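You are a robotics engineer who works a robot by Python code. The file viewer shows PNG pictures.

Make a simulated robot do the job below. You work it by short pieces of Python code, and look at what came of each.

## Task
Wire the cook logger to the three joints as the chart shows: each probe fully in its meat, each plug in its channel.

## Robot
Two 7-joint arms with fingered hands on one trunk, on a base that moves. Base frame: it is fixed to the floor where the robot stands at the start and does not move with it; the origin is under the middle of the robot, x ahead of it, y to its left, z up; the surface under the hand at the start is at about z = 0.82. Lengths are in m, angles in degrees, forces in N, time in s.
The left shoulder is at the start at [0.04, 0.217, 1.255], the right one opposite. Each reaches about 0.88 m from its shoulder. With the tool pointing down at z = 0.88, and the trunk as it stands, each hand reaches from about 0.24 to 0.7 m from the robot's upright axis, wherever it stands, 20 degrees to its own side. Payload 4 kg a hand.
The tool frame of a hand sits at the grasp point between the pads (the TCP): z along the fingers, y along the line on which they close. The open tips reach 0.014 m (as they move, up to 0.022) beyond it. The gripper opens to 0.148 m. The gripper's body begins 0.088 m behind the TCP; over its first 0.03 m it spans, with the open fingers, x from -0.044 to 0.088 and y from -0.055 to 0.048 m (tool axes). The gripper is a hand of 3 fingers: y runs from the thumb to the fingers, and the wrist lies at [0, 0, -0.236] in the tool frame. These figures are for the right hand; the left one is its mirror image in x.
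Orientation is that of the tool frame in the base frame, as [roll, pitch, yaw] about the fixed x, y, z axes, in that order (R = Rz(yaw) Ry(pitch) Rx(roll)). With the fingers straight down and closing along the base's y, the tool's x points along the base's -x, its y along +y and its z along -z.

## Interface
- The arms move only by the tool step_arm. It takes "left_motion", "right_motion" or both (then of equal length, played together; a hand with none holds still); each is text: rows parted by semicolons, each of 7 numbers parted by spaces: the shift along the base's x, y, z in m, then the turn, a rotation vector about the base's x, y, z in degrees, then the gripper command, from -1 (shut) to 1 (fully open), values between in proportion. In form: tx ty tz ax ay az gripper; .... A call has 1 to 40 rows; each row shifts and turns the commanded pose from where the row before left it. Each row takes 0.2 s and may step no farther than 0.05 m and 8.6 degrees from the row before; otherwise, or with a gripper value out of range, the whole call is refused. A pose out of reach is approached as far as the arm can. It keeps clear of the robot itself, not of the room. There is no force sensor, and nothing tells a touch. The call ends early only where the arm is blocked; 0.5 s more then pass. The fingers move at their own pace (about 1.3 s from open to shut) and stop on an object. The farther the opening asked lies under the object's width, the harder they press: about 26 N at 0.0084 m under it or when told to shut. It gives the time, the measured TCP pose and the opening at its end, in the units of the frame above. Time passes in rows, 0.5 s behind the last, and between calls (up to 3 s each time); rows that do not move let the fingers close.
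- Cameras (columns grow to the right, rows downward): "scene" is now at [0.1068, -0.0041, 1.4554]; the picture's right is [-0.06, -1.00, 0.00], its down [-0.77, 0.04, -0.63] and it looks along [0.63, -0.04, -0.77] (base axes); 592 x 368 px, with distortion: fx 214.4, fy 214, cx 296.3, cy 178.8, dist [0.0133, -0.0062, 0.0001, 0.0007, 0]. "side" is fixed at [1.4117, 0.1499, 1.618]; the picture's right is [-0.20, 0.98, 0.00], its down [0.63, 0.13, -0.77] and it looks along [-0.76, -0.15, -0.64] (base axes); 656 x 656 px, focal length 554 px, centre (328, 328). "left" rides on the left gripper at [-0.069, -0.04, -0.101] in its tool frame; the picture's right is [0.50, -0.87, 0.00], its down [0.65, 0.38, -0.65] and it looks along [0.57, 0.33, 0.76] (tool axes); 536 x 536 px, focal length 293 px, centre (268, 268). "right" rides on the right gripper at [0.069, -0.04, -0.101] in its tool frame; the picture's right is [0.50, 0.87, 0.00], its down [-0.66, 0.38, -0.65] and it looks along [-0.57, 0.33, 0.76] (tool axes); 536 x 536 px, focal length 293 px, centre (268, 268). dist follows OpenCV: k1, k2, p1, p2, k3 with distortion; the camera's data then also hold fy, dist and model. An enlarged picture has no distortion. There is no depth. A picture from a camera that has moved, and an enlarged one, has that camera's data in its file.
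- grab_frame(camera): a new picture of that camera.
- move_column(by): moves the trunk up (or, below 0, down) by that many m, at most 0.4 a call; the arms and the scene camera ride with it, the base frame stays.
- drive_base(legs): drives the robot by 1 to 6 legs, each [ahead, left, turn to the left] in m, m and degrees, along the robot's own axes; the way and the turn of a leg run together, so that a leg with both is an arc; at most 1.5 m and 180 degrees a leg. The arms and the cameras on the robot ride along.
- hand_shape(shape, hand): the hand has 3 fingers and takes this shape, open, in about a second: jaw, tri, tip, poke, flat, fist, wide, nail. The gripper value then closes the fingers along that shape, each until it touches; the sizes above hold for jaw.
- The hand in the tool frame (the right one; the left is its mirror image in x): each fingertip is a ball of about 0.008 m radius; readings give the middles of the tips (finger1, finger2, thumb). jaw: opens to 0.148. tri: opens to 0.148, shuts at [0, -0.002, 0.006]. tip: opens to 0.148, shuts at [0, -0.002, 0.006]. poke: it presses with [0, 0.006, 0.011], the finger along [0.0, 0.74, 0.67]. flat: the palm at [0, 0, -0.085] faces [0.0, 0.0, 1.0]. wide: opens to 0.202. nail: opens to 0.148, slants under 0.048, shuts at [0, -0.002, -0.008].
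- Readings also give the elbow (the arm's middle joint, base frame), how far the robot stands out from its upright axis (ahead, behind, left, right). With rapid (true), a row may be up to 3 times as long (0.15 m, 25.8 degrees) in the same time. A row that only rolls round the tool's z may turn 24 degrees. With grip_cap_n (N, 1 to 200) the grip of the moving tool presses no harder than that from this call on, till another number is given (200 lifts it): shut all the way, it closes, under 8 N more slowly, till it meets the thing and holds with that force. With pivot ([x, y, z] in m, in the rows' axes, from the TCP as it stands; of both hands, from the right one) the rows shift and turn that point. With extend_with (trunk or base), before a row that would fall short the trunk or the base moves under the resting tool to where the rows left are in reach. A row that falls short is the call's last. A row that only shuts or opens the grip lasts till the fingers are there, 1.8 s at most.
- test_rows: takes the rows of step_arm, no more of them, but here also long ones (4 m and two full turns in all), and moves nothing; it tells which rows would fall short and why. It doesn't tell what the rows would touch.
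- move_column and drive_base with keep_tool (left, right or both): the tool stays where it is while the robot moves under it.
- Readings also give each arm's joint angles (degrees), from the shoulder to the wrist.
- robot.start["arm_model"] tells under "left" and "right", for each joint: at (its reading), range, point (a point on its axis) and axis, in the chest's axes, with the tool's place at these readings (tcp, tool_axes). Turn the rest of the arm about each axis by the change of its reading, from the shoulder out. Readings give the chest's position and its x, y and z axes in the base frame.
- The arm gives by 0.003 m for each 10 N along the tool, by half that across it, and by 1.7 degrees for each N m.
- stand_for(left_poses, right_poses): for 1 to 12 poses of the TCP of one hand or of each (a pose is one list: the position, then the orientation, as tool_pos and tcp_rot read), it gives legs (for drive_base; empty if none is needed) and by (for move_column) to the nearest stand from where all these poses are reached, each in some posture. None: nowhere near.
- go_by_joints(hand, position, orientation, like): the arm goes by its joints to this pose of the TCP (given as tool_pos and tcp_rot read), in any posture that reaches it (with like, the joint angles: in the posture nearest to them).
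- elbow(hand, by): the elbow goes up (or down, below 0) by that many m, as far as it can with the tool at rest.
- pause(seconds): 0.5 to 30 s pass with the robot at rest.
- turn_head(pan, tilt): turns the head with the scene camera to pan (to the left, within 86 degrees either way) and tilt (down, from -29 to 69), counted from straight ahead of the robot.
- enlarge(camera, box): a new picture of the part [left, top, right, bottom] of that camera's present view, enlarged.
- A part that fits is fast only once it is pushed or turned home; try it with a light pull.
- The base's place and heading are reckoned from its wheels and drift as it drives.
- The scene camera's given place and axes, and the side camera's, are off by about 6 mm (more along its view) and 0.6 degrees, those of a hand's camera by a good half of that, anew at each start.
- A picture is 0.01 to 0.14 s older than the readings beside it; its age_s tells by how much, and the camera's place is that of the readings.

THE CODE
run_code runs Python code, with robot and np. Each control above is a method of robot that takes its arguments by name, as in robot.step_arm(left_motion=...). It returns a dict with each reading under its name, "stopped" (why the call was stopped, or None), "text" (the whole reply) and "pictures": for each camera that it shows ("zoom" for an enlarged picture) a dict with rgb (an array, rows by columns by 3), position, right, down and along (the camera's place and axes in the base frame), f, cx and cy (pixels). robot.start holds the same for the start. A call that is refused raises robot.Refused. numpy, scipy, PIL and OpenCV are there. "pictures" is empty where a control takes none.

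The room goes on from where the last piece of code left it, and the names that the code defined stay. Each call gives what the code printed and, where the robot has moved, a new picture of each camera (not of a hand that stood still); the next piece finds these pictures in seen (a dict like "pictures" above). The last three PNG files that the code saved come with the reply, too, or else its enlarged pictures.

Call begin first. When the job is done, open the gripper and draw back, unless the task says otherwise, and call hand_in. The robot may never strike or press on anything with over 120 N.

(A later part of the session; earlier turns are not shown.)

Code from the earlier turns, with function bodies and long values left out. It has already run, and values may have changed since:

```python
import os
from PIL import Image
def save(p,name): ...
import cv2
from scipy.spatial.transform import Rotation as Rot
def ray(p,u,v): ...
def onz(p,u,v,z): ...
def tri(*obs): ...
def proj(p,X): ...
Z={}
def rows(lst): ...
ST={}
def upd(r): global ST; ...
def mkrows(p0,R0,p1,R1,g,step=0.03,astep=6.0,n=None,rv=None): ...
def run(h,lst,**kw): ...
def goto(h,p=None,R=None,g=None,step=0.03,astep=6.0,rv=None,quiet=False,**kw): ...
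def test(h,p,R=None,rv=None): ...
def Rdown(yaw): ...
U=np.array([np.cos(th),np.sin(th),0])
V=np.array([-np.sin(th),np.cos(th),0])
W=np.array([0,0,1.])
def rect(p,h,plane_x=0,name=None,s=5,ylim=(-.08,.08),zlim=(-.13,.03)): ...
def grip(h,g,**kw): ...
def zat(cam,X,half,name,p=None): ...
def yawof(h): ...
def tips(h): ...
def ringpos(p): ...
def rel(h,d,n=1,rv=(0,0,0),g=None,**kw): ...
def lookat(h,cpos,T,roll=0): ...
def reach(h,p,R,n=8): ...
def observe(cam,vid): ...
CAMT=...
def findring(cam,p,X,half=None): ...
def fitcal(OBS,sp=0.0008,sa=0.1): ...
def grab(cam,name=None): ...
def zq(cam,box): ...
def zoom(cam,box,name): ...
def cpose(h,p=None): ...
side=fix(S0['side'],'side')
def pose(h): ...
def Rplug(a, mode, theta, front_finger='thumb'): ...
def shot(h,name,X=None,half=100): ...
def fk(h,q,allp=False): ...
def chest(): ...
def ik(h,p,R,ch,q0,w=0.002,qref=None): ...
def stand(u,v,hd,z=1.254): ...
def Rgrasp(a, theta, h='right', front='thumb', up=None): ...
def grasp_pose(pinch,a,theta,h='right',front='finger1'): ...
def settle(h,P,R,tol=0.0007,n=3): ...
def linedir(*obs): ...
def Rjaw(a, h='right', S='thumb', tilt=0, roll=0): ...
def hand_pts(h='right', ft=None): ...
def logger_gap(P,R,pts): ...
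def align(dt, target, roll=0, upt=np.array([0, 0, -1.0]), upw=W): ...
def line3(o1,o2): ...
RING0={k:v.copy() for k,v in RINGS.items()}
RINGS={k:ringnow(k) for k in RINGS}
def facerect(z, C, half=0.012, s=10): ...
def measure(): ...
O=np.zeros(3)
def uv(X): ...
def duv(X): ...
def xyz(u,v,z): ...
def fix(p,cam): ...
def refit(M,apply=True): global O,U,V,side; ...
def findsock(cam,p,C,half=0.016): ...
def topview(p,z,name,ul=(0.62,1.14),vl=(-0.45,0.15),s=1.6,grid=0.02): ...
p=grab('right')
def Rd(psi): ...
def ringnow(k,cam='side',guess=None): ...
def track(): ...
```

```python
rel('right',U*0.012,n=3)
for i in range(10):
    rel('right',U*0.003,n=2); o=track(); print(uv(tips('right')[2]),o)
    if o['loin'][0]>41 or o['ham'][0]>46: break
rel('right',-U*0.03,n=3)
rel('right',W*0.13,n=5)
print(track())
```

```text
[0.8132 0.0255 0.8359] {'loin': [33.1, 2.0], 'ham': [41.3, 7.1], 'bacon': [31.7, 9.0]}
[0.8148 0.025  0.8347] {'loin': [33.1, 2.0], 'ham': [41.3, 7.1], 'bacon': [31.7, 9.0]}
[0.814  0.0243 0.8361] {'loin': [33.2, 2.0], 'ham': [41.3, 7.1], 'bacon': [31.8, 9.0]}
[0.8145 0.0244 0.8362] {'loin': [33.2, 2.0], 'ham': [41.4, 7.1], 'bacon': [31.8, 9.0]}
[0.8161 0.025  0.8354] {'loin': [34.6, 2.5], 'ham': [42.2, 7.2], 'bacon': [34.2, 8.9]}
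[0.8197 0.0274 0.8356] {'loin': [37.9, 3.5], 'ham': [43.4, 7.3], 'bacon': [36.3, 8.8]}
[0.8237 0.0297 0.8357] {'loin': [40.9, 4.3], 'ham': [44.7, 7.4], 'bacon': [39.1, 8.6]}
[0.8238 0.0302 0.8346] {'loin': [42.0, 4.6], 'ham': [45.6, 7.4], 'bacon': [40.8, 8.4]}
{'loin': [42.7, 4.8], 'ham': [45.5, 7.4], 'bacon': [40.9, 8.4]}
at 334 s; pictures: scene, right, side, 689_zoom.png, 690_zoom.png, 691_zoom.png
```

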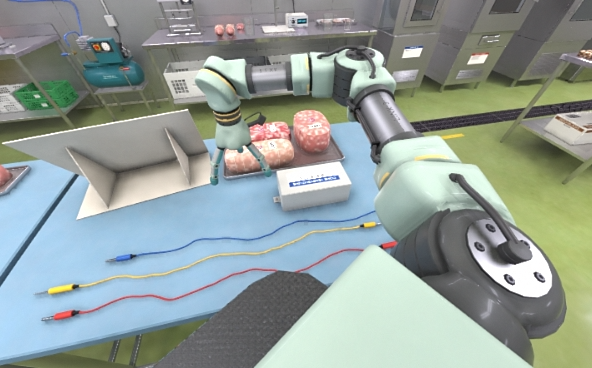

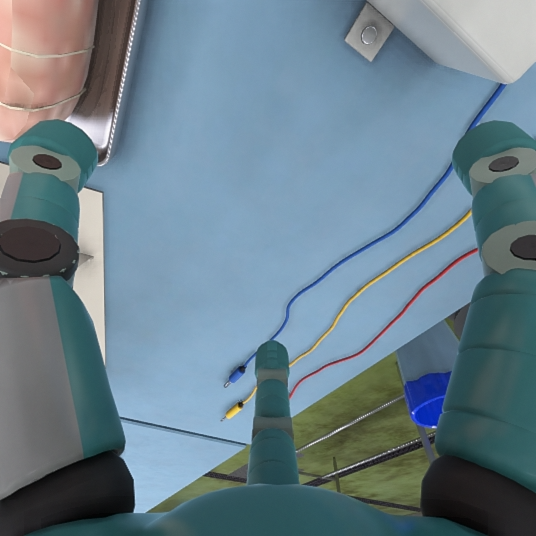

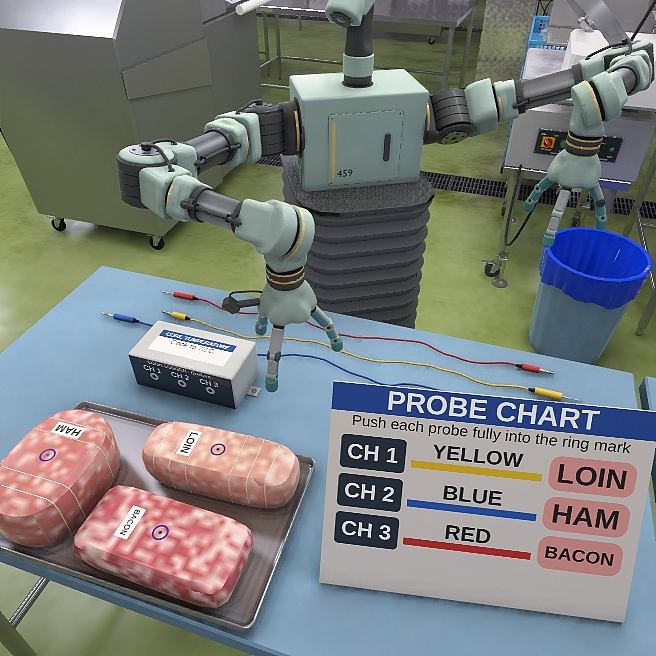

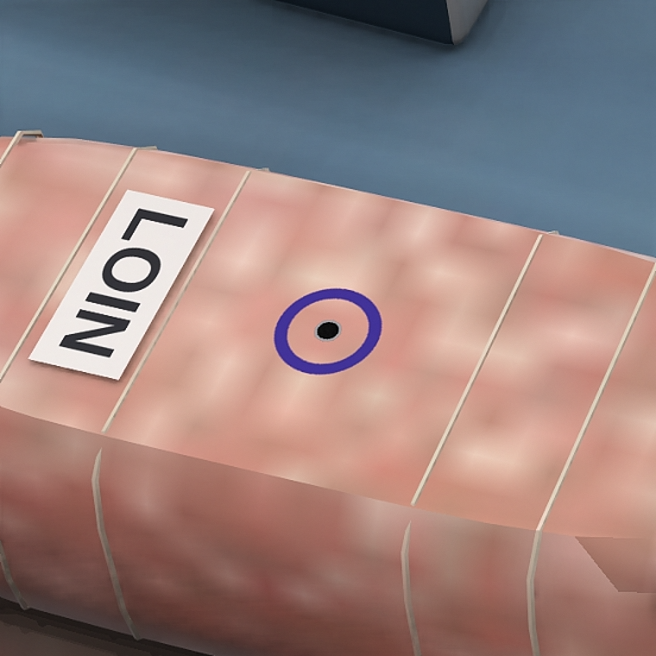

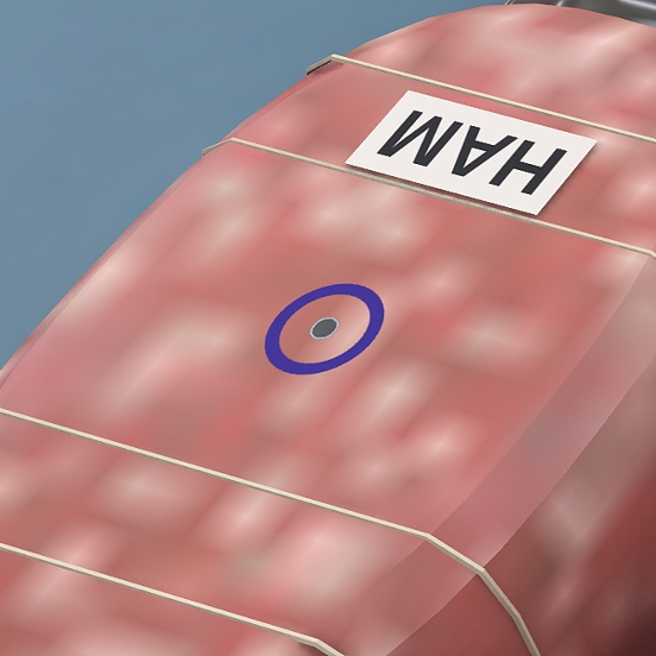

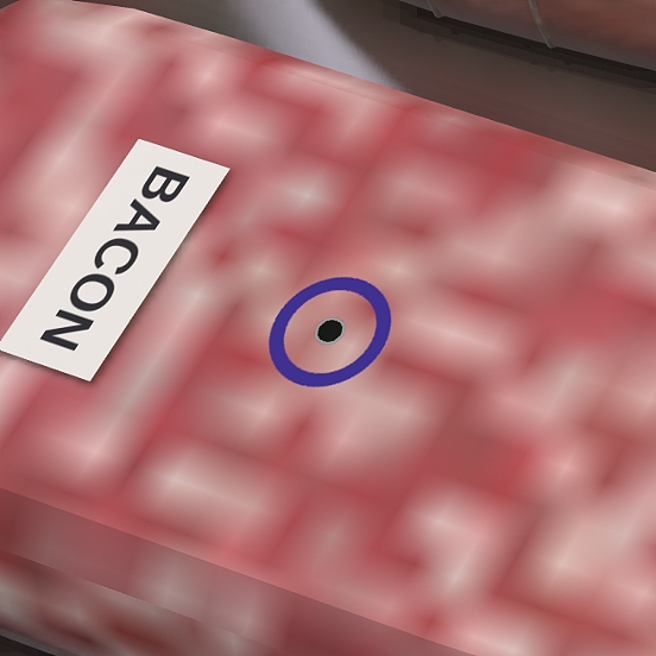

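```python
def cmask(im,col):
    hsv=cv2.cvtColor(im,cv2.COLOR_RGB2HSV); h,s,v=[hsv[...,i].astype(int) for i in range(3)]
    if col=='red': return ((h<8)|(h>170))&(s>110)&(v>50)
    if col=='yellow': return (h>15)&(h<35)&(s>110)&(v>60)
    if col=='blue': return (h>106)&(h<125)&(s>135)&(v>50)
ZA=0.828
def locate(cam,col,guess,adir,name='loc',z=None,half=0.06):
    z=ZA if z is None else z
    p=side if cam=='side' else grab(cam)
    hf=max(46 if cam!='side' else 55,p['f']*half*1.1/np.linalg.norm(guess-p['position']))
    q=zat(cam,guess,min(hf,p['rgb'].shape[1]/2),'tmp',p); os.remove('tmp.png')
    s=5; g=np.arange(half,-half,-0.001/s); VV,UU=np.meshgrid(g,g)
    c0=np.array([guess[0],guess[1],z]); X=c0+UU[...,None]*U+VV[...,None]*V
    dd=X-q['position']; zz=dd@q['along']
    mu=q['cx']+q['f']*(dd@q['right'])/zz-.5; mv=q['cy']+q['f']*(dd@q['down'])/zz-.5
    im=np.ascontiguousarray(cv2.remap(q['rgb'],mu.astype('f4'),mv.astype('f4'),cv2.INTER_LINEAR))
    m=cv2.morphologyEx(cmask(im,col).astype('u1'),cv2.MORPH_CLOSE,np.ones((5,5),'u1'))
    m=cv2.morphologyEx(m,cv2.MORPH_OPEN,cv2.getStructuringElement(cv2.MORPH_ELLIPSE,(8*s,8*s)))
    n,lab,st,cen=cv2.connectedComponentsWithStats(m)
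    i=1+np.argmax(st[1:,4]); P=X[lab==i]; c=P.mean(0)
    # axis from the middles of slices
    a=np.linalg.svd(P-c,full_matrices=False)[2][0]
    for it in range(2):
        nn=np.cross(W,a); sa=(P-c)@a; sn=(P-c)@nn; L=np.ptp(sa); mids=[]
        for t in np.linspace(-0.25*L,0.25*L,9):
            k=abs(sa-t)<0.0005; mids.append((t,(sn[k].max()+sn[k].min())/2,np.ptp(sn[k])))
        mids=np.array(mids); k1,k0=np.polyfit(mids[:,0],mids[:,1],1); a=a+k1*nn; a/=np.linalg.norm(a); c=c+k0*nn
    if a@adir<0: a=-a
    def px(X): d=X-c0; return int((half-d@V)*1000*s),int((half-d@U)*1000*s)
    cv2.line(im,px(c-a*0.03),px(c+a*0.05),(255,255,255),1); cv2.circle(im,px(c),4,(0,0,0),1)
    Image.fromarray(im).save(name+'.png')
    print(col,'centre',uv(c),'dir',duv(a),'len %.1f wid %.1f'%(L*1000,mids[:,2].mean()*1000))
    return c,a
goto('right',xyz(0.66,-0.25,1.08),Rd(-60),quiet=True)
Rl=Rjaw(-V,'left'); print(yawof('left'),ST['left_joint angles'],Rot.from_matrix(Rl).as_euler('xyz',degrees=True))
grip('left',0)
print(reach('left',xyz(0.48,0.42,0.93),Rl))
goto('left',xyz(0.48,0.42,0.93),Rl); print(ST['left_joint angles'])
c_,a_=locate('left','red',xyz(0.48,0.445,ZA),V)
```

```text
10.685459143732022 [138.6, 64.6, -124.7, 122.1, -103.0, 107.6, 93.5] [-180.        0.      -95.6829]
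left w 0.0739 [[-0.0382, 0.0229, 0.0061], [0.0387, 0.022, 0.0062], [0.0001, -0.0454, 0.0062]]
(True, 'every row is in reach\nleft fingertips at the last pose, as now bent (base frame): [[0.502, 0.407, 0.925], [0.495, 0.33, 0.925], [0.566, 0.362, 0.925]]')
left at [0.5217 0.3666 0.9301] err mm [ 1.1 -1.  -0.6] deg [-0.2  0.4  0.1] w 0.0736
[109.8, 36.5, -122.8, 96.6, -98.4, 80.9, 0.0]
red centre [0.4721 0.4515 0.8274] dir [ 0.  1. -0.] len 34.6 wid 13.4
at 344 s; pictures: scene, right, left, side, loc.png
```

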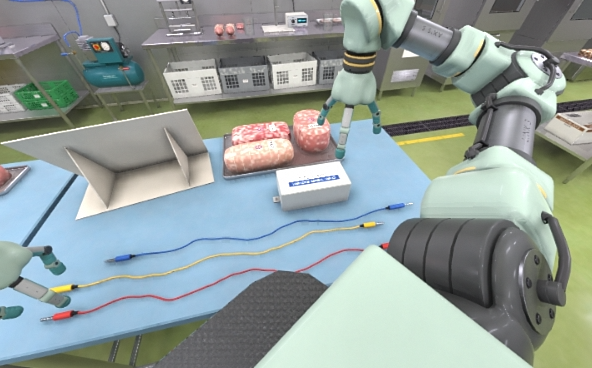

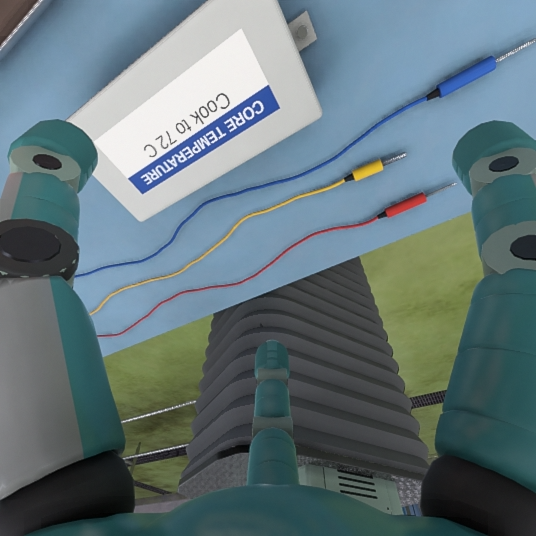

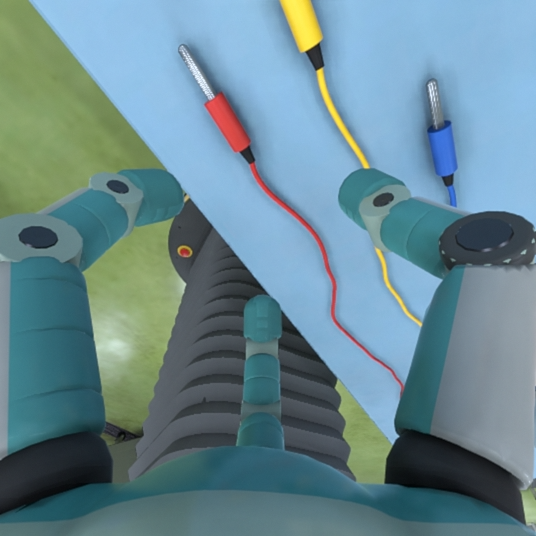

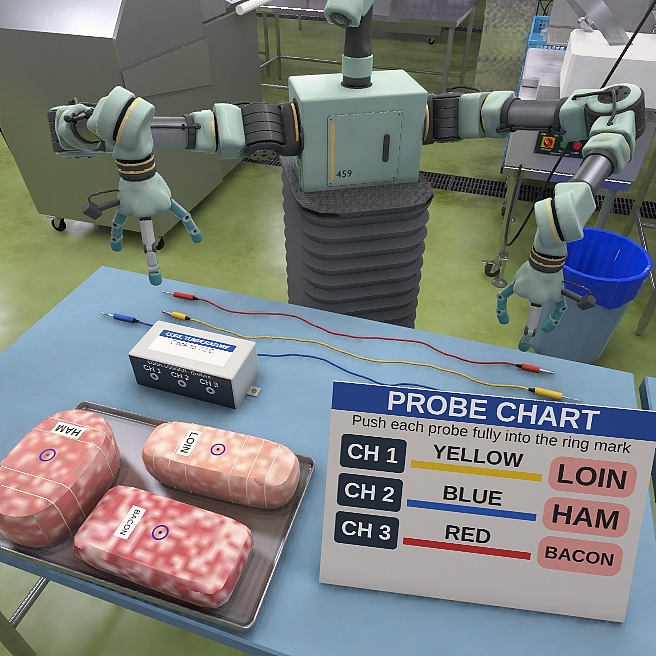

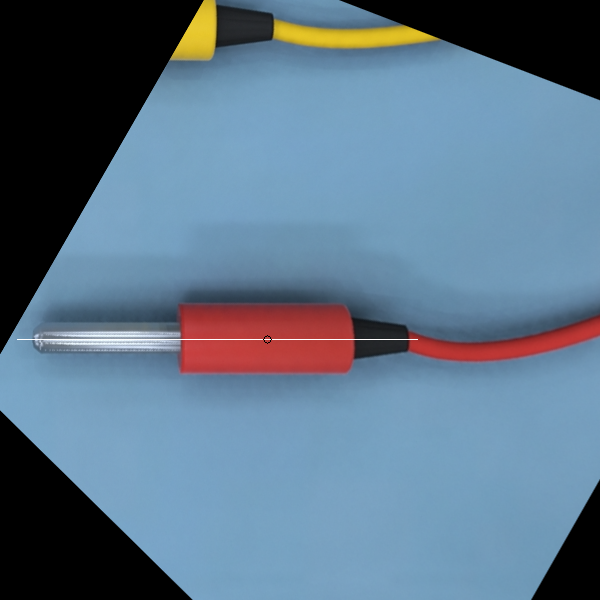

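```python
def pick(h,c,a,R,back=0.0055,sdir=None,gopen=-0.52,gclose=-0.9,press=0.0025,lift=0.02):
    sdir=-R[:,1] if sdir is None else sdir      # side of the lone finger
    P=c-a*back-sdir*0.0035; P[2]=0.8352
    grip(h,gopen)
    goto(h,P+W*0.016,R,step=0.02,quiet=True); settle(h,P+W*0.016,R,tol=0.001,n=2)
    rel(h,-W*0.014,n=4)
    e=pose(h)[0]-P; print('before last step',np.round(duv(e)*1000,1))
    rel(h,-W*(max(e[2],0)+press),n=2)
    print('down',np.round(duv(pose(h)[0]-P)*1000,1),tips(h)[:,2])
    grip(h,gclose)
    rel(h,W*(lift+press),n=4)
    print('lifted',ST[h+'_width'],ST[h+'_fingertips'])
Rl=Rjaw(-a_,'left')
pick('left',c_,a_,Rl)
t,R=pose('left'); shot('left','t1',t+a_*0.015-W*0.006,110); zat('side',t,55,'t2')
```

```text
left w 0.0355 [[-0.0205, 0.0132, 0.0046], [0.0221, 0.0136, 0.0057], [0.0, -0.0244, 0.0063]]
settled err [-1.9  1.2 -1.1] [-0.3  0.3  0. ]
before last step [-0.9  0.6  1.7]
down [ 0.3 -1.1 -0.4] [0.8296 0.8292 0.8285]
left w 0.0192 [[-0.0062, 0.0073, 0.0011], [0.0101, 0.0073, 0.0036], [-0.0001, -0.0155, 0.005]]
lifted 0.0201 [[-0.0058, 0.0061, 0.0009], [0.0093, 0.0066, 0.0028], [-0.001, -0.0161, 0.004]]
at 353 s; pictures: scene, left, side, t1.png, t2.png
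```

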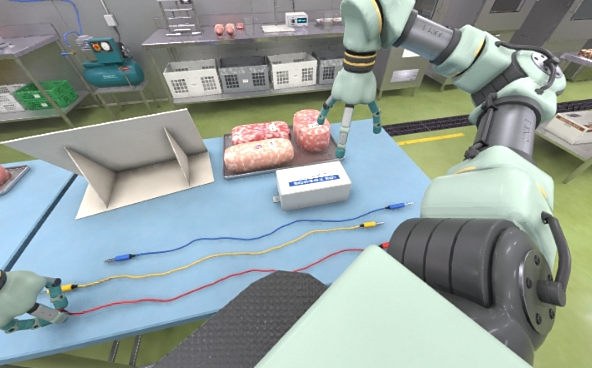

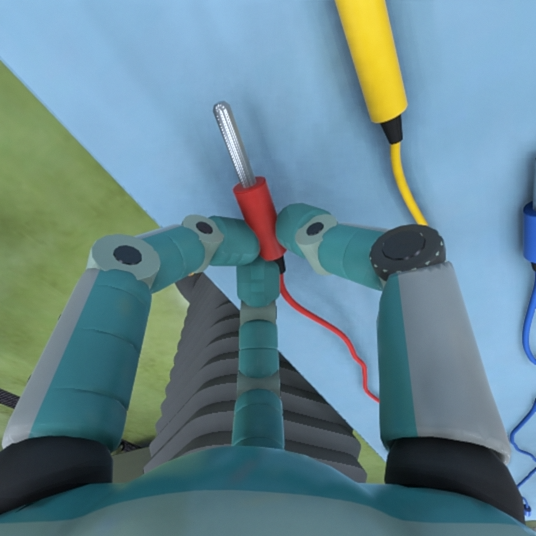

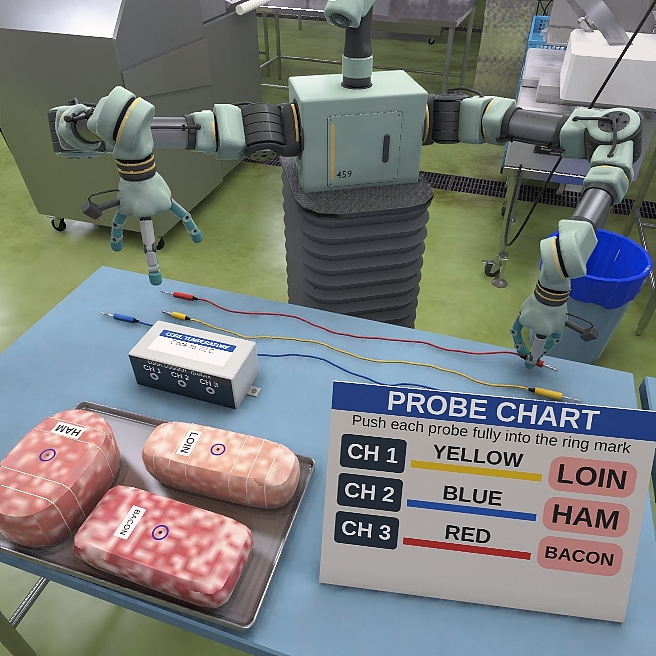

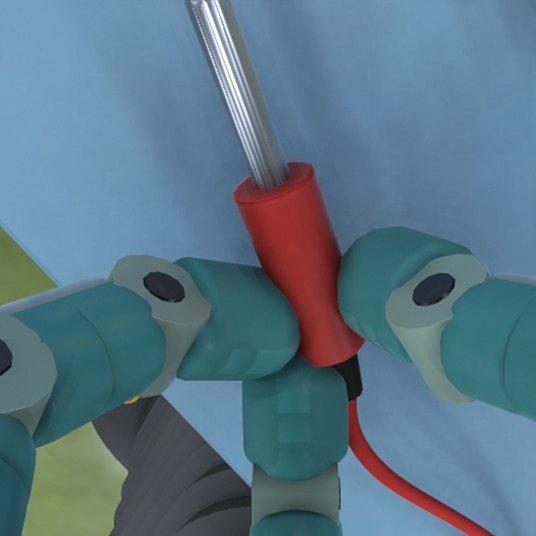

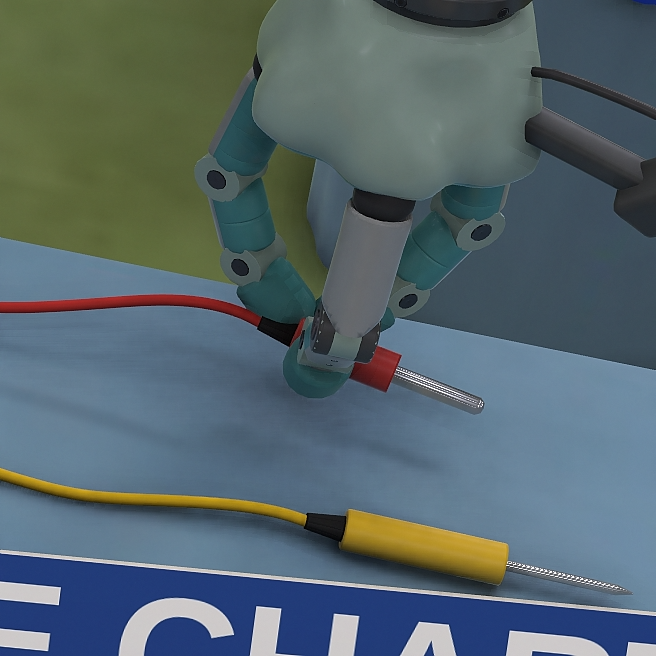

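```python
rel('left',W*0.08,n=4)
goto('left',xyz(0.57,0.30,0.95),rv=[0,0,-65],step=0.025)
print(reach('left',xyz(0.665,0.12,0.84),Rot.from_euler('z',-75,degrees=True).as_matrix()@pose('left')[1]))
goto('left',xyz(0.665,0.12,0.90),rv=[0,0,-75],step=0.025)
print(ST['left_joint angles'],ST['left_fingertips'])
goto('left',xyz(0.665,0.12,0.845),step=0.015)
```

```text
left at [0.5986 0.2407 0.95  ] err mm [ 0.4  1.4 -0.7] deg [ 0.  -0.3 -0.2] w 0.0212
(True, 'every row is in reach\nleft fingertips at the last pose, as now bent (base frame): [[0.685, 0.046, 0.839], [0.676, 0.06, 0.838], [0.663, 0.04, 0.837]]')
left at [0.675  0.0483 0.8997] err mm [ 0.  -2.4 -1. ] deg [ 0.2  0.1 -0. ] w 0.0213
[98.7, -14.1, -116.4, 56.3, -91.2, 85.2, -129.8] [[-0.0065, 0.0063, 0.0019], [0.0093, 0.0066, 0.0028], [-0.0003, -0.0148, 0.0041]]
left at [0.6773 0.0517 0.8474] err mm [2.3 1.  1.7] deg [ 0.1  0.1 -0.1] w 0.0213
at 361 s; pictures: scene, left, side
```

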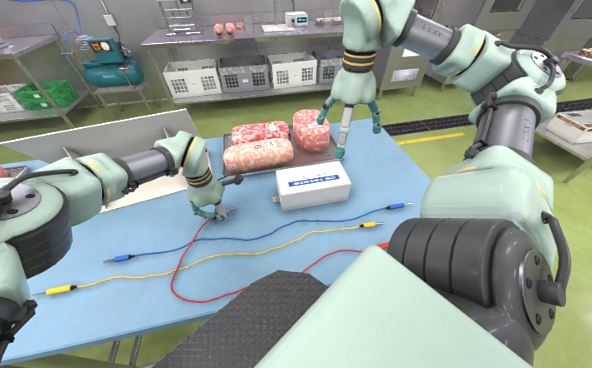

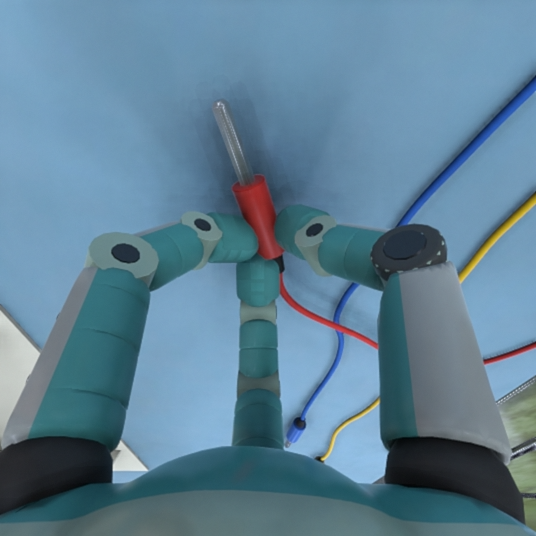

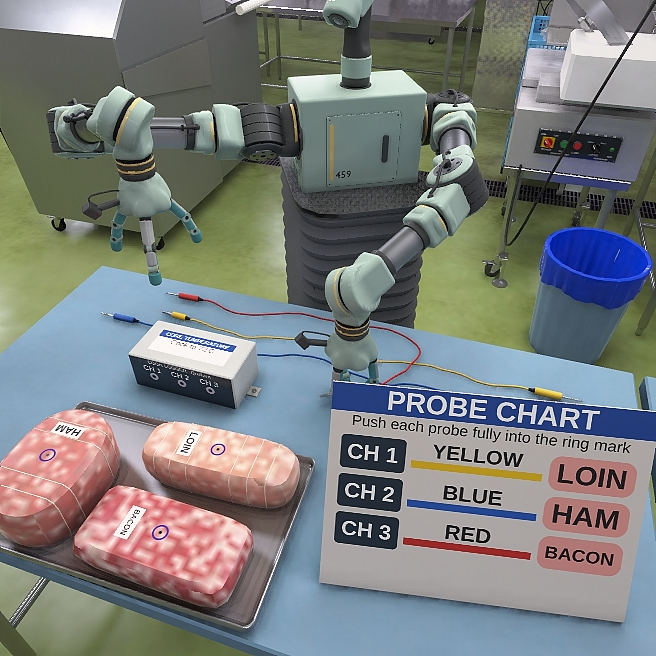

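```python
rel('left',-W*0.0105,n=3); print(tips('left')[:,2])
grip('left',-0.5)
rel('left',W*0.12,n=5)
goto('left',xyz(0.50,0.38,1.05),rv=[0,0,100],quiet=True)
ag=(U*np.cos(np.radians(-65))+V*np.sin(np.radians(-65)))
R=Rjaw(ag); P=xyz(0.665,0.115,0.93)
print(yawof('right'),ST['right_joint angles'],Rot.from_matrix(R).as_euler('xyz',degrees=True))
print(reach('right',P,R))
```

```text
[0.8346 0.8332 0.8324]
left w 0.0362 [[-0.0218, 0.014, 0.0058], [0.0239, 0.0127, 0.0061], [-0.0003, -0.0264, 0.0064]]
-65.75791872264098 [134.0, 81.0, -110.3, 114.6, -126.8, 138.4, -18.2] [180.       0.     109.3171]
(True, 'every row is in reach\nright fingertips at the last pose, as now bent (base frame): [[0.69, 0.127, 0.926], [0.737, -0.007, 0.925], [0.597, 0.019, 0.926]]')
at 369 s; pictures: scene, left, side
```

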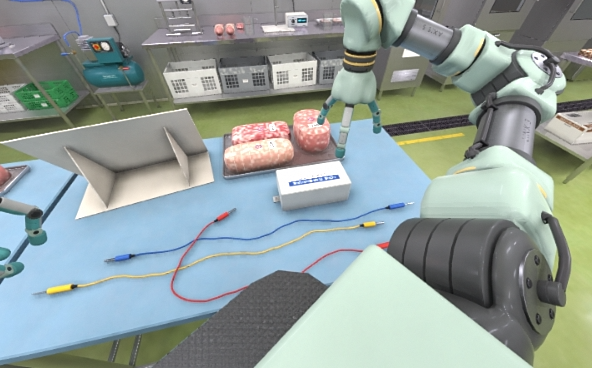

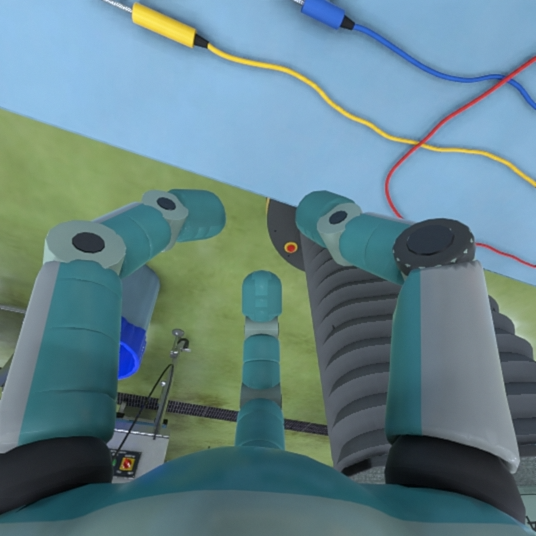

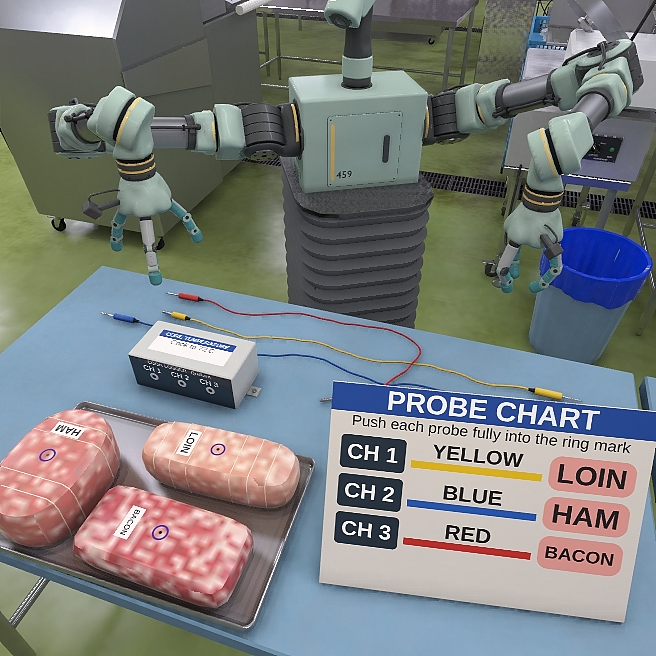

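```python
c_,a_=locate('scene','red',xyz(0.67,0.11,ZA),ag,name='t1')
R=Rjaw(a_); P=c_+W*0.085+a_*0.02
ok,t=reach('right',P,R); print(t)
if ok:
    grip('right',0)
    goto('right',P+W*0.06,R); goto('right',P,R); print(ST['right_joint angles'])
    c_,a_=locate('right','red',c_,a_)
```

```text
red centre [0.6669 0.1068 0.8274] dir [ 0.4867 -0.8736  0.    ] len 35.3 wid 17.0
every row is in reach
right fingertips at the last pose, as now bent (base frame): [[0.693, 0.101, 0.908], [0.749, -0.029, 0.908], [0.608, -0.013, 0.908]]
right w 0.0735 [[0.0394, 0.0214, 0.0057], [-0.039, 0.0233, 0.0054], [-0.0003, -0.045, 0.0066]]
right at [0.6849 0.0164 0.9715] err mm [ 1.4 -2.7 -1.5] deg [0.2 0.3 0.3] w 0.0735
right at [0.6845 0.0196 0.9125] err mm [ 1.   0.6 -0.5] deg [-0.3 -0.1 -0.3] w 0.0735
[102.1, 30.3, -113.2, 94.6, -106.0, 86.4, -143.5]
red centre [0.6679 0.1086 0.8274] dir [ 0.4871 -0.8733 -0.    ] len 35.5 wid 13.5
at 379 s; pictures: scene, right, side, t1.png, loc.png
```

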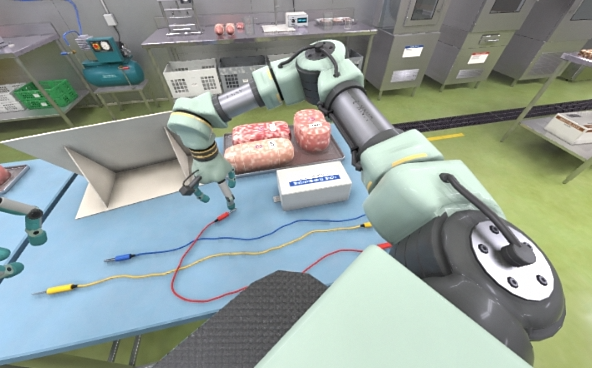

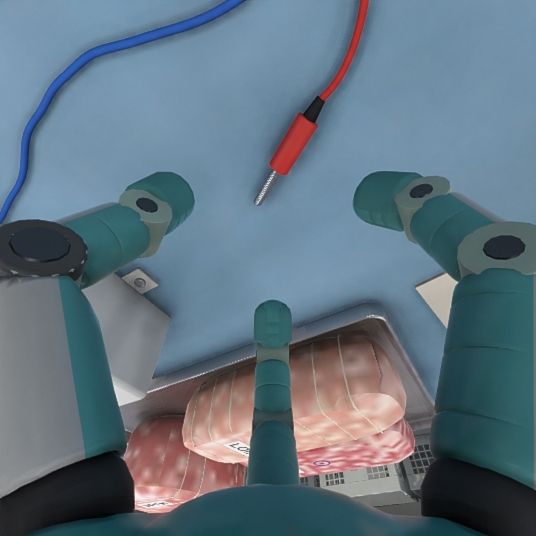

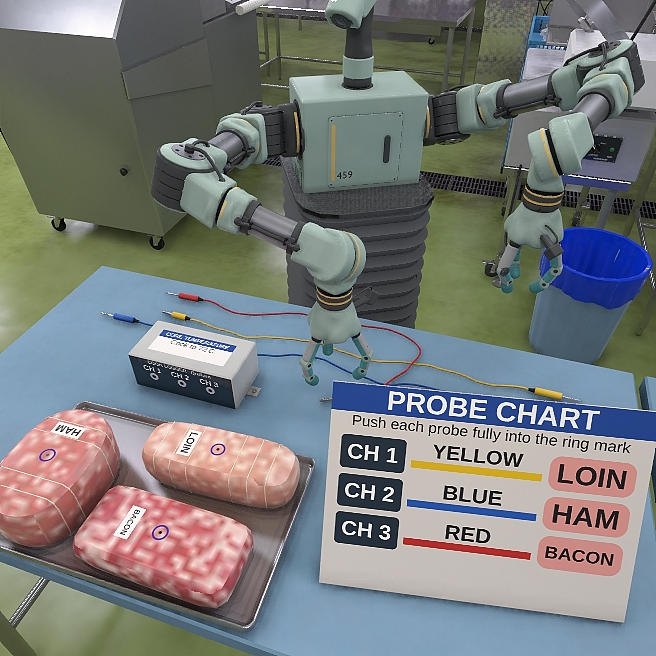

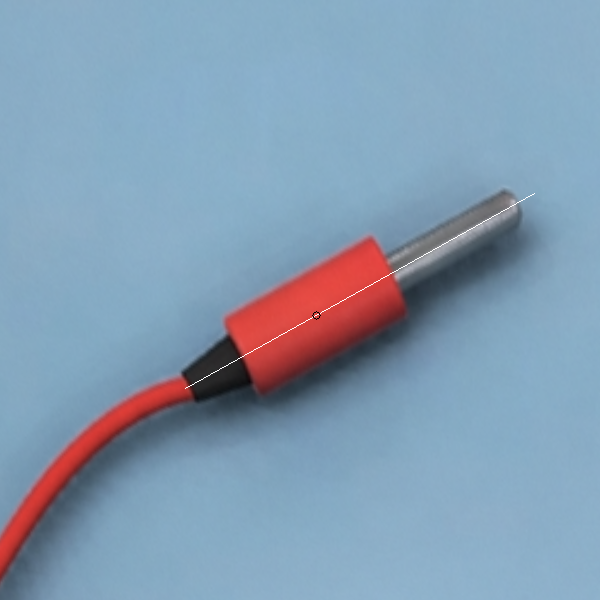

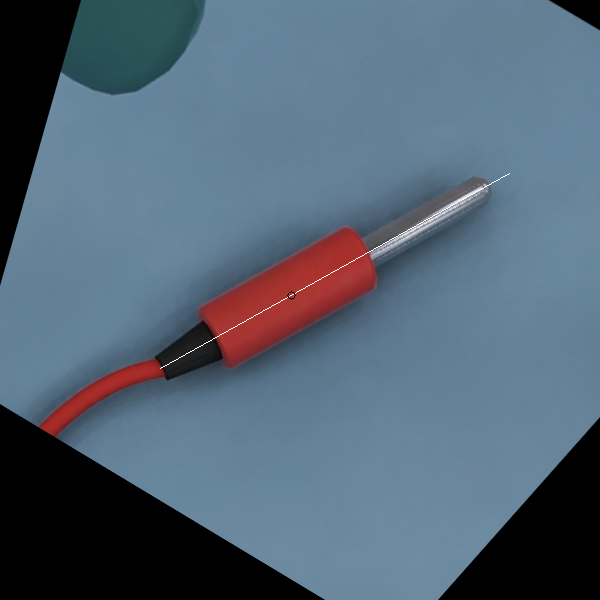

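```python
pick('right',c_,a_,Rjaw(a_))
t,R=pose('right'); shot('right','t1',t+a_*0.015-W*0.006,100)
rel('right',W*0.07,n=4)
goto('right',xyz(0.78,0.02,0.94),Rjaw(-V),step=0.025)
goto('right',xyz(0.84,-0.12,0.945),Rjaw(-U*np.cos(.17)-V*np.sin(.17)),step=0.02,astep=5)
print(ST['right_fingertips'],ST['right_joint angles'])
t,R=pose('right'); shot('right','t2',t-U*0.02-W*0.006,100); zat('scene',t-U*0.02,50,'t3')
```

```text
right w 0.0358 [[0.0221, 0.0131, 0.0059], [-0.022, 0.0136, 0.006], [-0.0004, -0.026, 0.006]]
settled err [-3.4  1.5 -1.9] [-0.1  0.2 -0.4]
before last step [ 0.9 -0.9  1.7]
down [-0.6 -0.6 -1.1] [0.8288 0.8281 0.8281]
right w 0.0206 [[0.0088, 0.0085, 0.0028], [-0.0055, 0.0066, 0.001], [-0.0002, -0.0162, 0.0037]]
lifted 0.0194 [[0.01, 0.0066, 0.0023], [-0.0063, 0.0058, 0.0013], [-0.0001, -0.0159, 0.0048]]
right at [ 0.7795 -0.0638  0.9412] err mm [ 0.  -3.6  0.6] deg [-0.3 -0.2  0.1] w 0.0204
right at [ 0.8255 -0.2053  0.9457] err mm [0.2 0.1 0.1] deg [ 0.1 -0.  -0.2] w 0.0203
[[0.01, 0.0066, 0.0023], [-0.0062, 0.0058, 0.0013], [0.0002, -0.0156, 0.0042]] [104.2, 50.4, -114.0, 71.8, -106.7, 96.4, -80.7]
at 396 s; pictures: scene, right, side, t1.png, t2.png, t3.png
```

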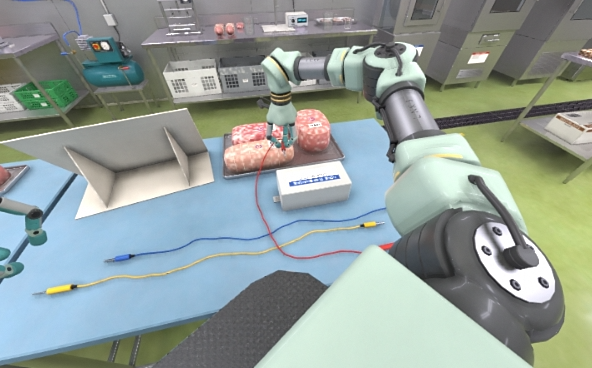

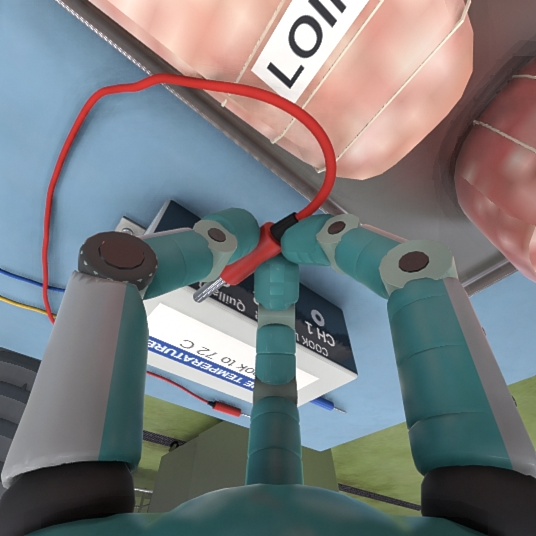

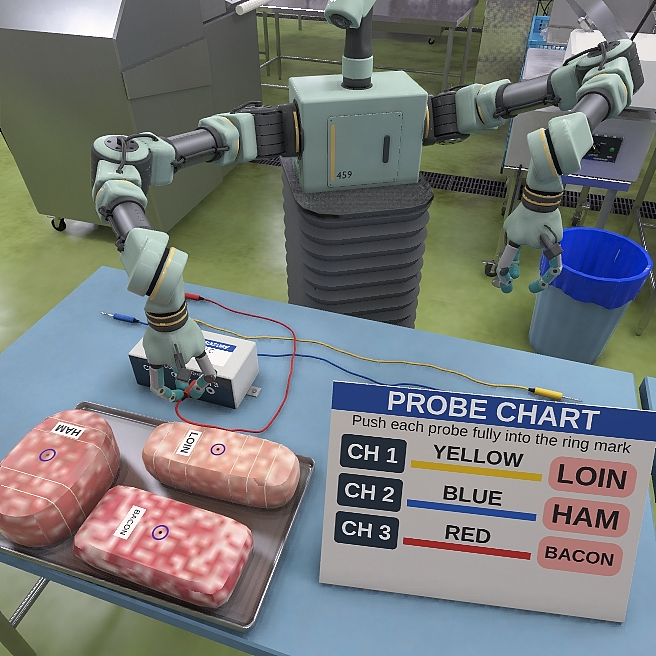

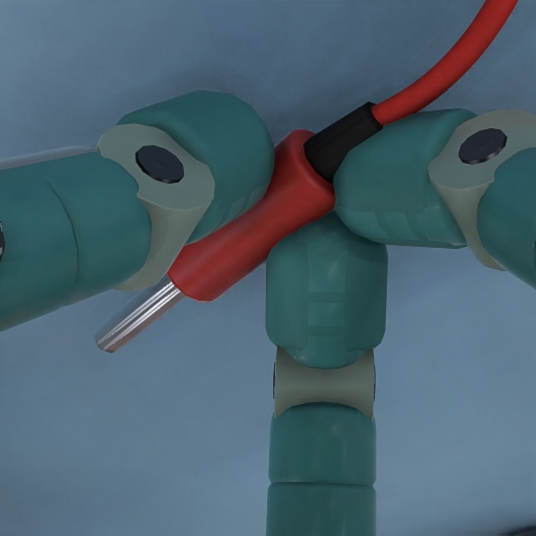

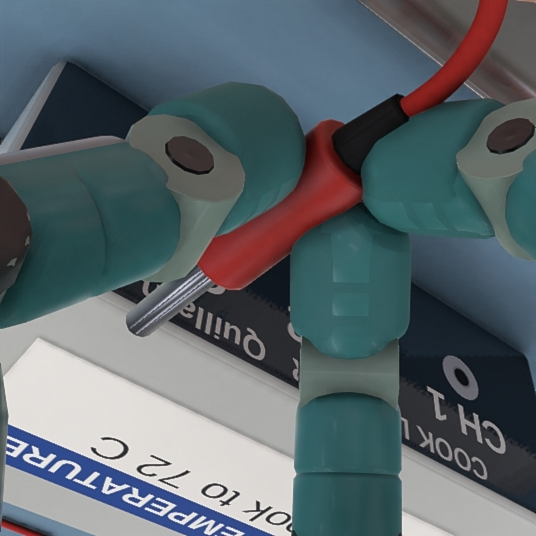

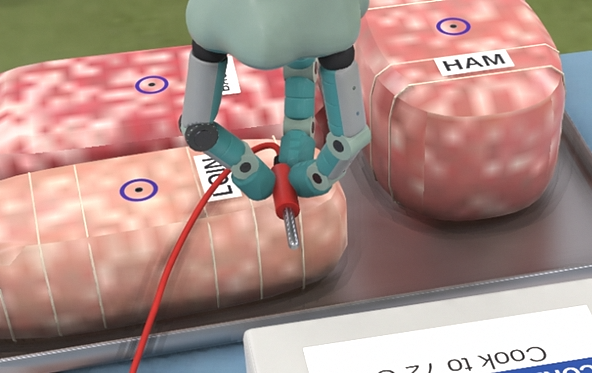

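```python
X,e=tri((Z['t2'],140,321),(Z['t3'],293,243)); print(uv(X),e)
p=grab('right'); zat('right',X+U*0.028,70,'t1',p); zat('side',X+U*0.03,55,'t2'); zat('scene',X+U*0.02,49,'t3')
```

```text
[ 0.7873 -0.1119  0.9332] [0.0, 0.0]
at 396 s; pictures: t1.png, t2.png, t3.png
```

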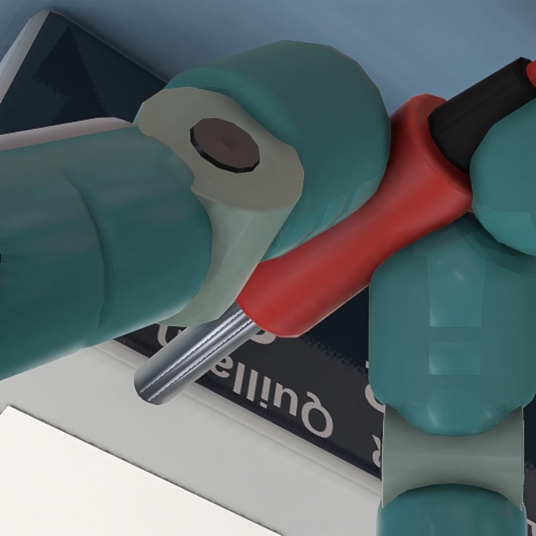

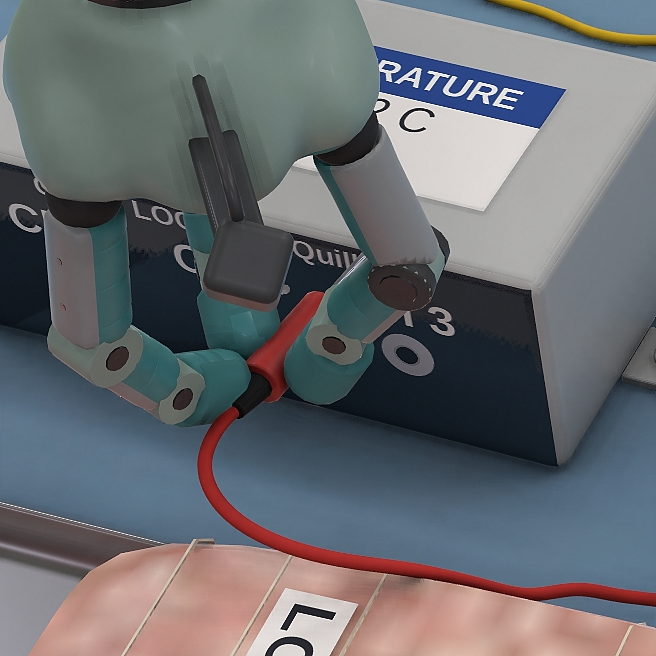

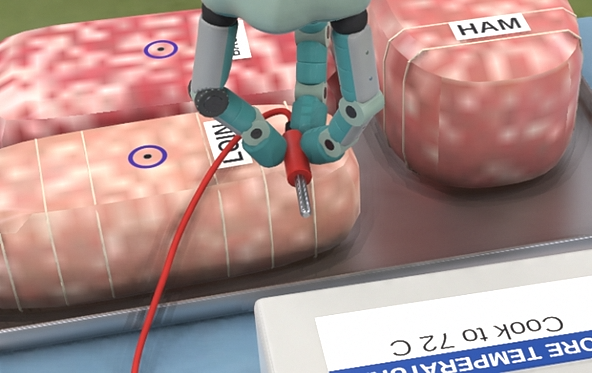

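```python
for roll in [0,30,-30]:
    p,R=lookat('left',xyz(0.60,0.13,1.06),X+W*0.05+U*0.02,roll)
    print(roll,uv(p),duv(R[:,2]),reach('left',p,R)[1][:120])
print(ST['left_joint angles'],yawof('left'),Rot.from_matrix(R).as_euler('xyz',degrees=True))
```

```text
0 [0.6801 0.0362 1.0247] [ 0.3785 -0.4418 -0.8134] every row is in reach
left fingertips at the last pose, as now bent (base frame): [[0.659, -0.043, 1.015], [0.696, -0.05
30 [0.6823 0.0379 1.0253] [ 0.6403 -0.2445 -0.7282] every row is in reach
left fingertips at the last pose, as now bent (base frame): [[0.668, -0.033, 1.005], [0.692, -0.05
-30 [0.6782 0.0343 1.0254] [ 0.1434 -0.6703 -0.7281] every row is in reach
left fingertips at the last pose, as now bent (base frame): [[0.656, -0.049, 1.028], [0.701, -0.05
[122.8, 31.1, -121.0, 94.4, -90.0, 91.5, -44.7] -136.0372717984928 [137.6971 -10.111   -4.5223]
at 396 s; pictures: scene, side
```

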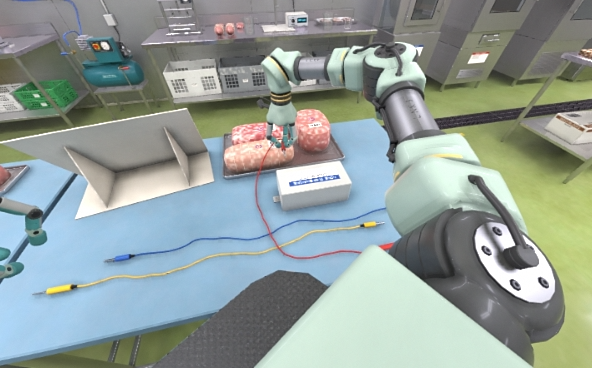

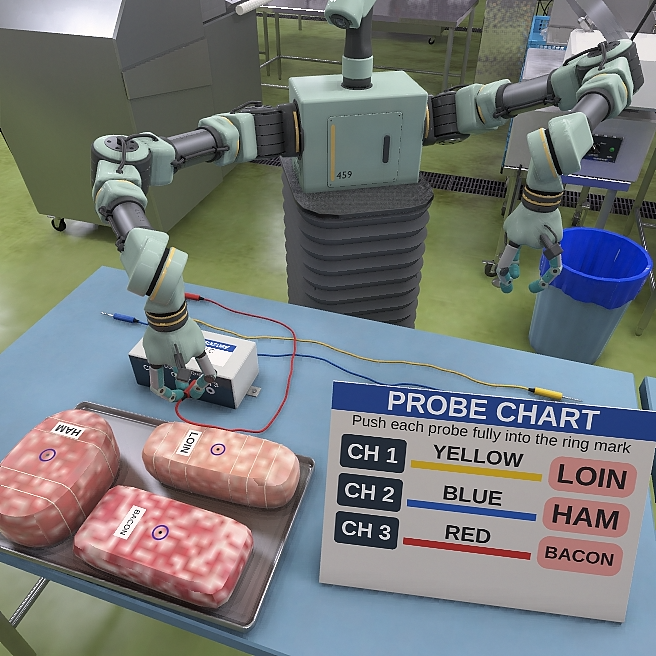

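```python
for roll in [45,60,75]:
    p,R=lookat('left',xyz(0.775,0.215,0.97),xyz(0.775,-0.127,0.95),roll)
    pts=hand_pts('left',[[-0.039,0.022,0.006],[0.039,0.022,0.006],[0,-0.045,0.006]])
    Q=np.array([uv(p+R@a) for a,r in pts]); rr=np.array([r for a,r in pts])
    print(roll,uv(p),duv(R[:,2]),'wrist',uv(p-R[:,2]*0.236),'umax',(Q[:,0]+rr).max(),'umax(v>0.12)',(Q[:,0]+rr)[Q[:,1]+rr>0.12].max(),'zmin',(Q[:,2]-rr).min(),'vmin',(Q[:,1]-rr).min(),reach('left',p,R)[1][:100])
```

```text
45 [0.7787 0.0873 0.9586] [ 0.4626 -0.7279 -0.5061] wrist [0.6696 0.259  1.078 ] umax 0.8329433814006487 umax(v>0.12) 0.8329433814006487 zmin 0.9065196300407312 vmin 0.04173330918144823 every row is in reach
left fingertips at the last pose, as now bent (base frame): [[0.779, 0.012, 0.
60 [0.7796 0.0872 0.9597] [ 0.5666 -0.7358 -0.3708] wrist [0.6459 0.2609 1.0472] umax 0.8277591694162126 umax(v>0.12) 0.8245454235237756 zmin 0.8989257285187181 vmin 0.04202673583355512 every row is in reach
left fingertips at the last pose, as now bent (base frame): [[0.788, 0.012, 0.
75 [0.7802 0.0871 0.961 ] [ 0.632  -0.745  -0.2133] wrist [0.6311 0.2629 1.0113] umax 0.8210340563446321 umax(v>0.12) 0.8143583479335721 zmin 0.8938321243010843 vmin 0.04236983244819736 every row is in reach
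left fingertips at the last pose, as now bent (base frame): [[0.795, 0.01, 0.9
at 396 s; pictures: scene, side
```

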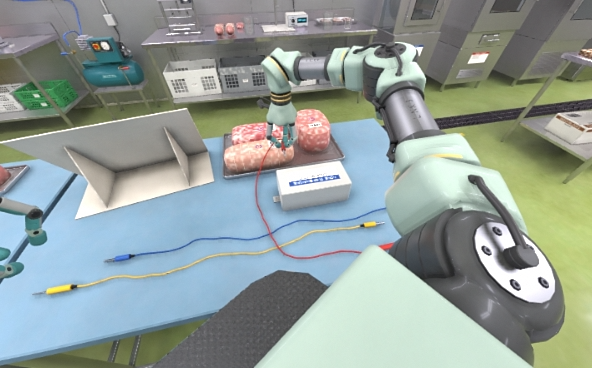

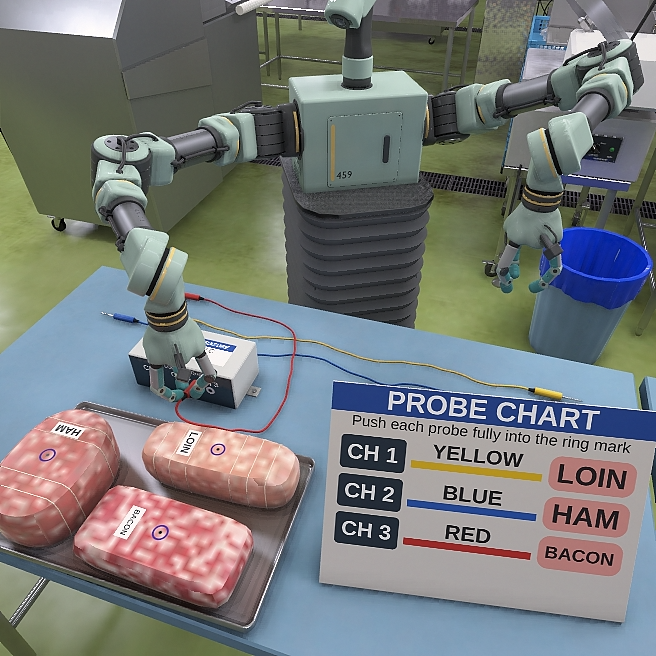

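```python
def lookat2(h,cpos,T,roll=0,upang=15):
    p,R=lookat(h,cpos,T,roll); o,Cm=CAMT[h]; C=R@Cm@Rot.from_euler('x',-upang,degrees=True).as_matrix()
    R=Rot.from_matrix(C@Cm.T).as_matrix(); return cpos-R@o,R
def extents(h,p,R,ft=None):
    pts=hand_pts(h,ft); Q=np.array([uv(p+R@a) for a,r in pts]); rr=np.array([r for a,r in pts])
    return (Q-rr[:,None]).min(0),(Q+rr[:,None]).max(0)
PH,RH=lookat2('left',xyz(0.782,0.225,0.965),xyz(0.775,-0.127,0.89),50)
Cc=RH@CAMT['left'][1]; dd=Cc.T@(xyz(0.775,-0.127,0.89)-xyz(0.782,0.225,0.965)); print(dd[:2]/dd[2]*293+268)
grip('left',0.1)
print(uv(PH),duv(RH[:,2]),extents('left',PH,RH))
mid=PH-U*0.13+W*0.05
ok,t=reach('left',mid,RH); print(t)
if ok:
    goto('left',mid,RH); goto('left',PH,RH,step=0.02)
    p=grab('left'); zat('left',X+U*0.025,50,'t1',p)
    p=grab('right'); zat('right',X+U*0.028,70,'t2',p)
```

```text
[268.     189.4909]
left w 0.0805 [[-0.0424, 0.0244, 0.0061], [0.0424, 0.0245, 0.0059], [-0.0003, -0.0482, 0.0057]]
[0.758  0.0993 0.9563] [ 0.3178 -0.8281 -0.4618] (array([0.6495, 0.0578, 0.8988]), array([0.823 , 0.3099, 1.0937]))
every row is in reach
left fingertips at the last pose, as now bent (base frame): [[0.63, 0.048, 0.963], [0.602, 0.005, 1.03], [0.681, 0.029, 1.026]]
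left at [0.6375 0.033  1.0114] err mm [ 1.4 -0.7  4.4] deg [-0.1  0.4 -0.1] w 0.0806
left at [0.7663 0.021  0.9544] err mm [ 0.8  0.1 -2.5] deg [-0.3  0.1  0.2] w 0.0806
at 403 s; pictures: scene, left, side, t1.png, t2.png
```

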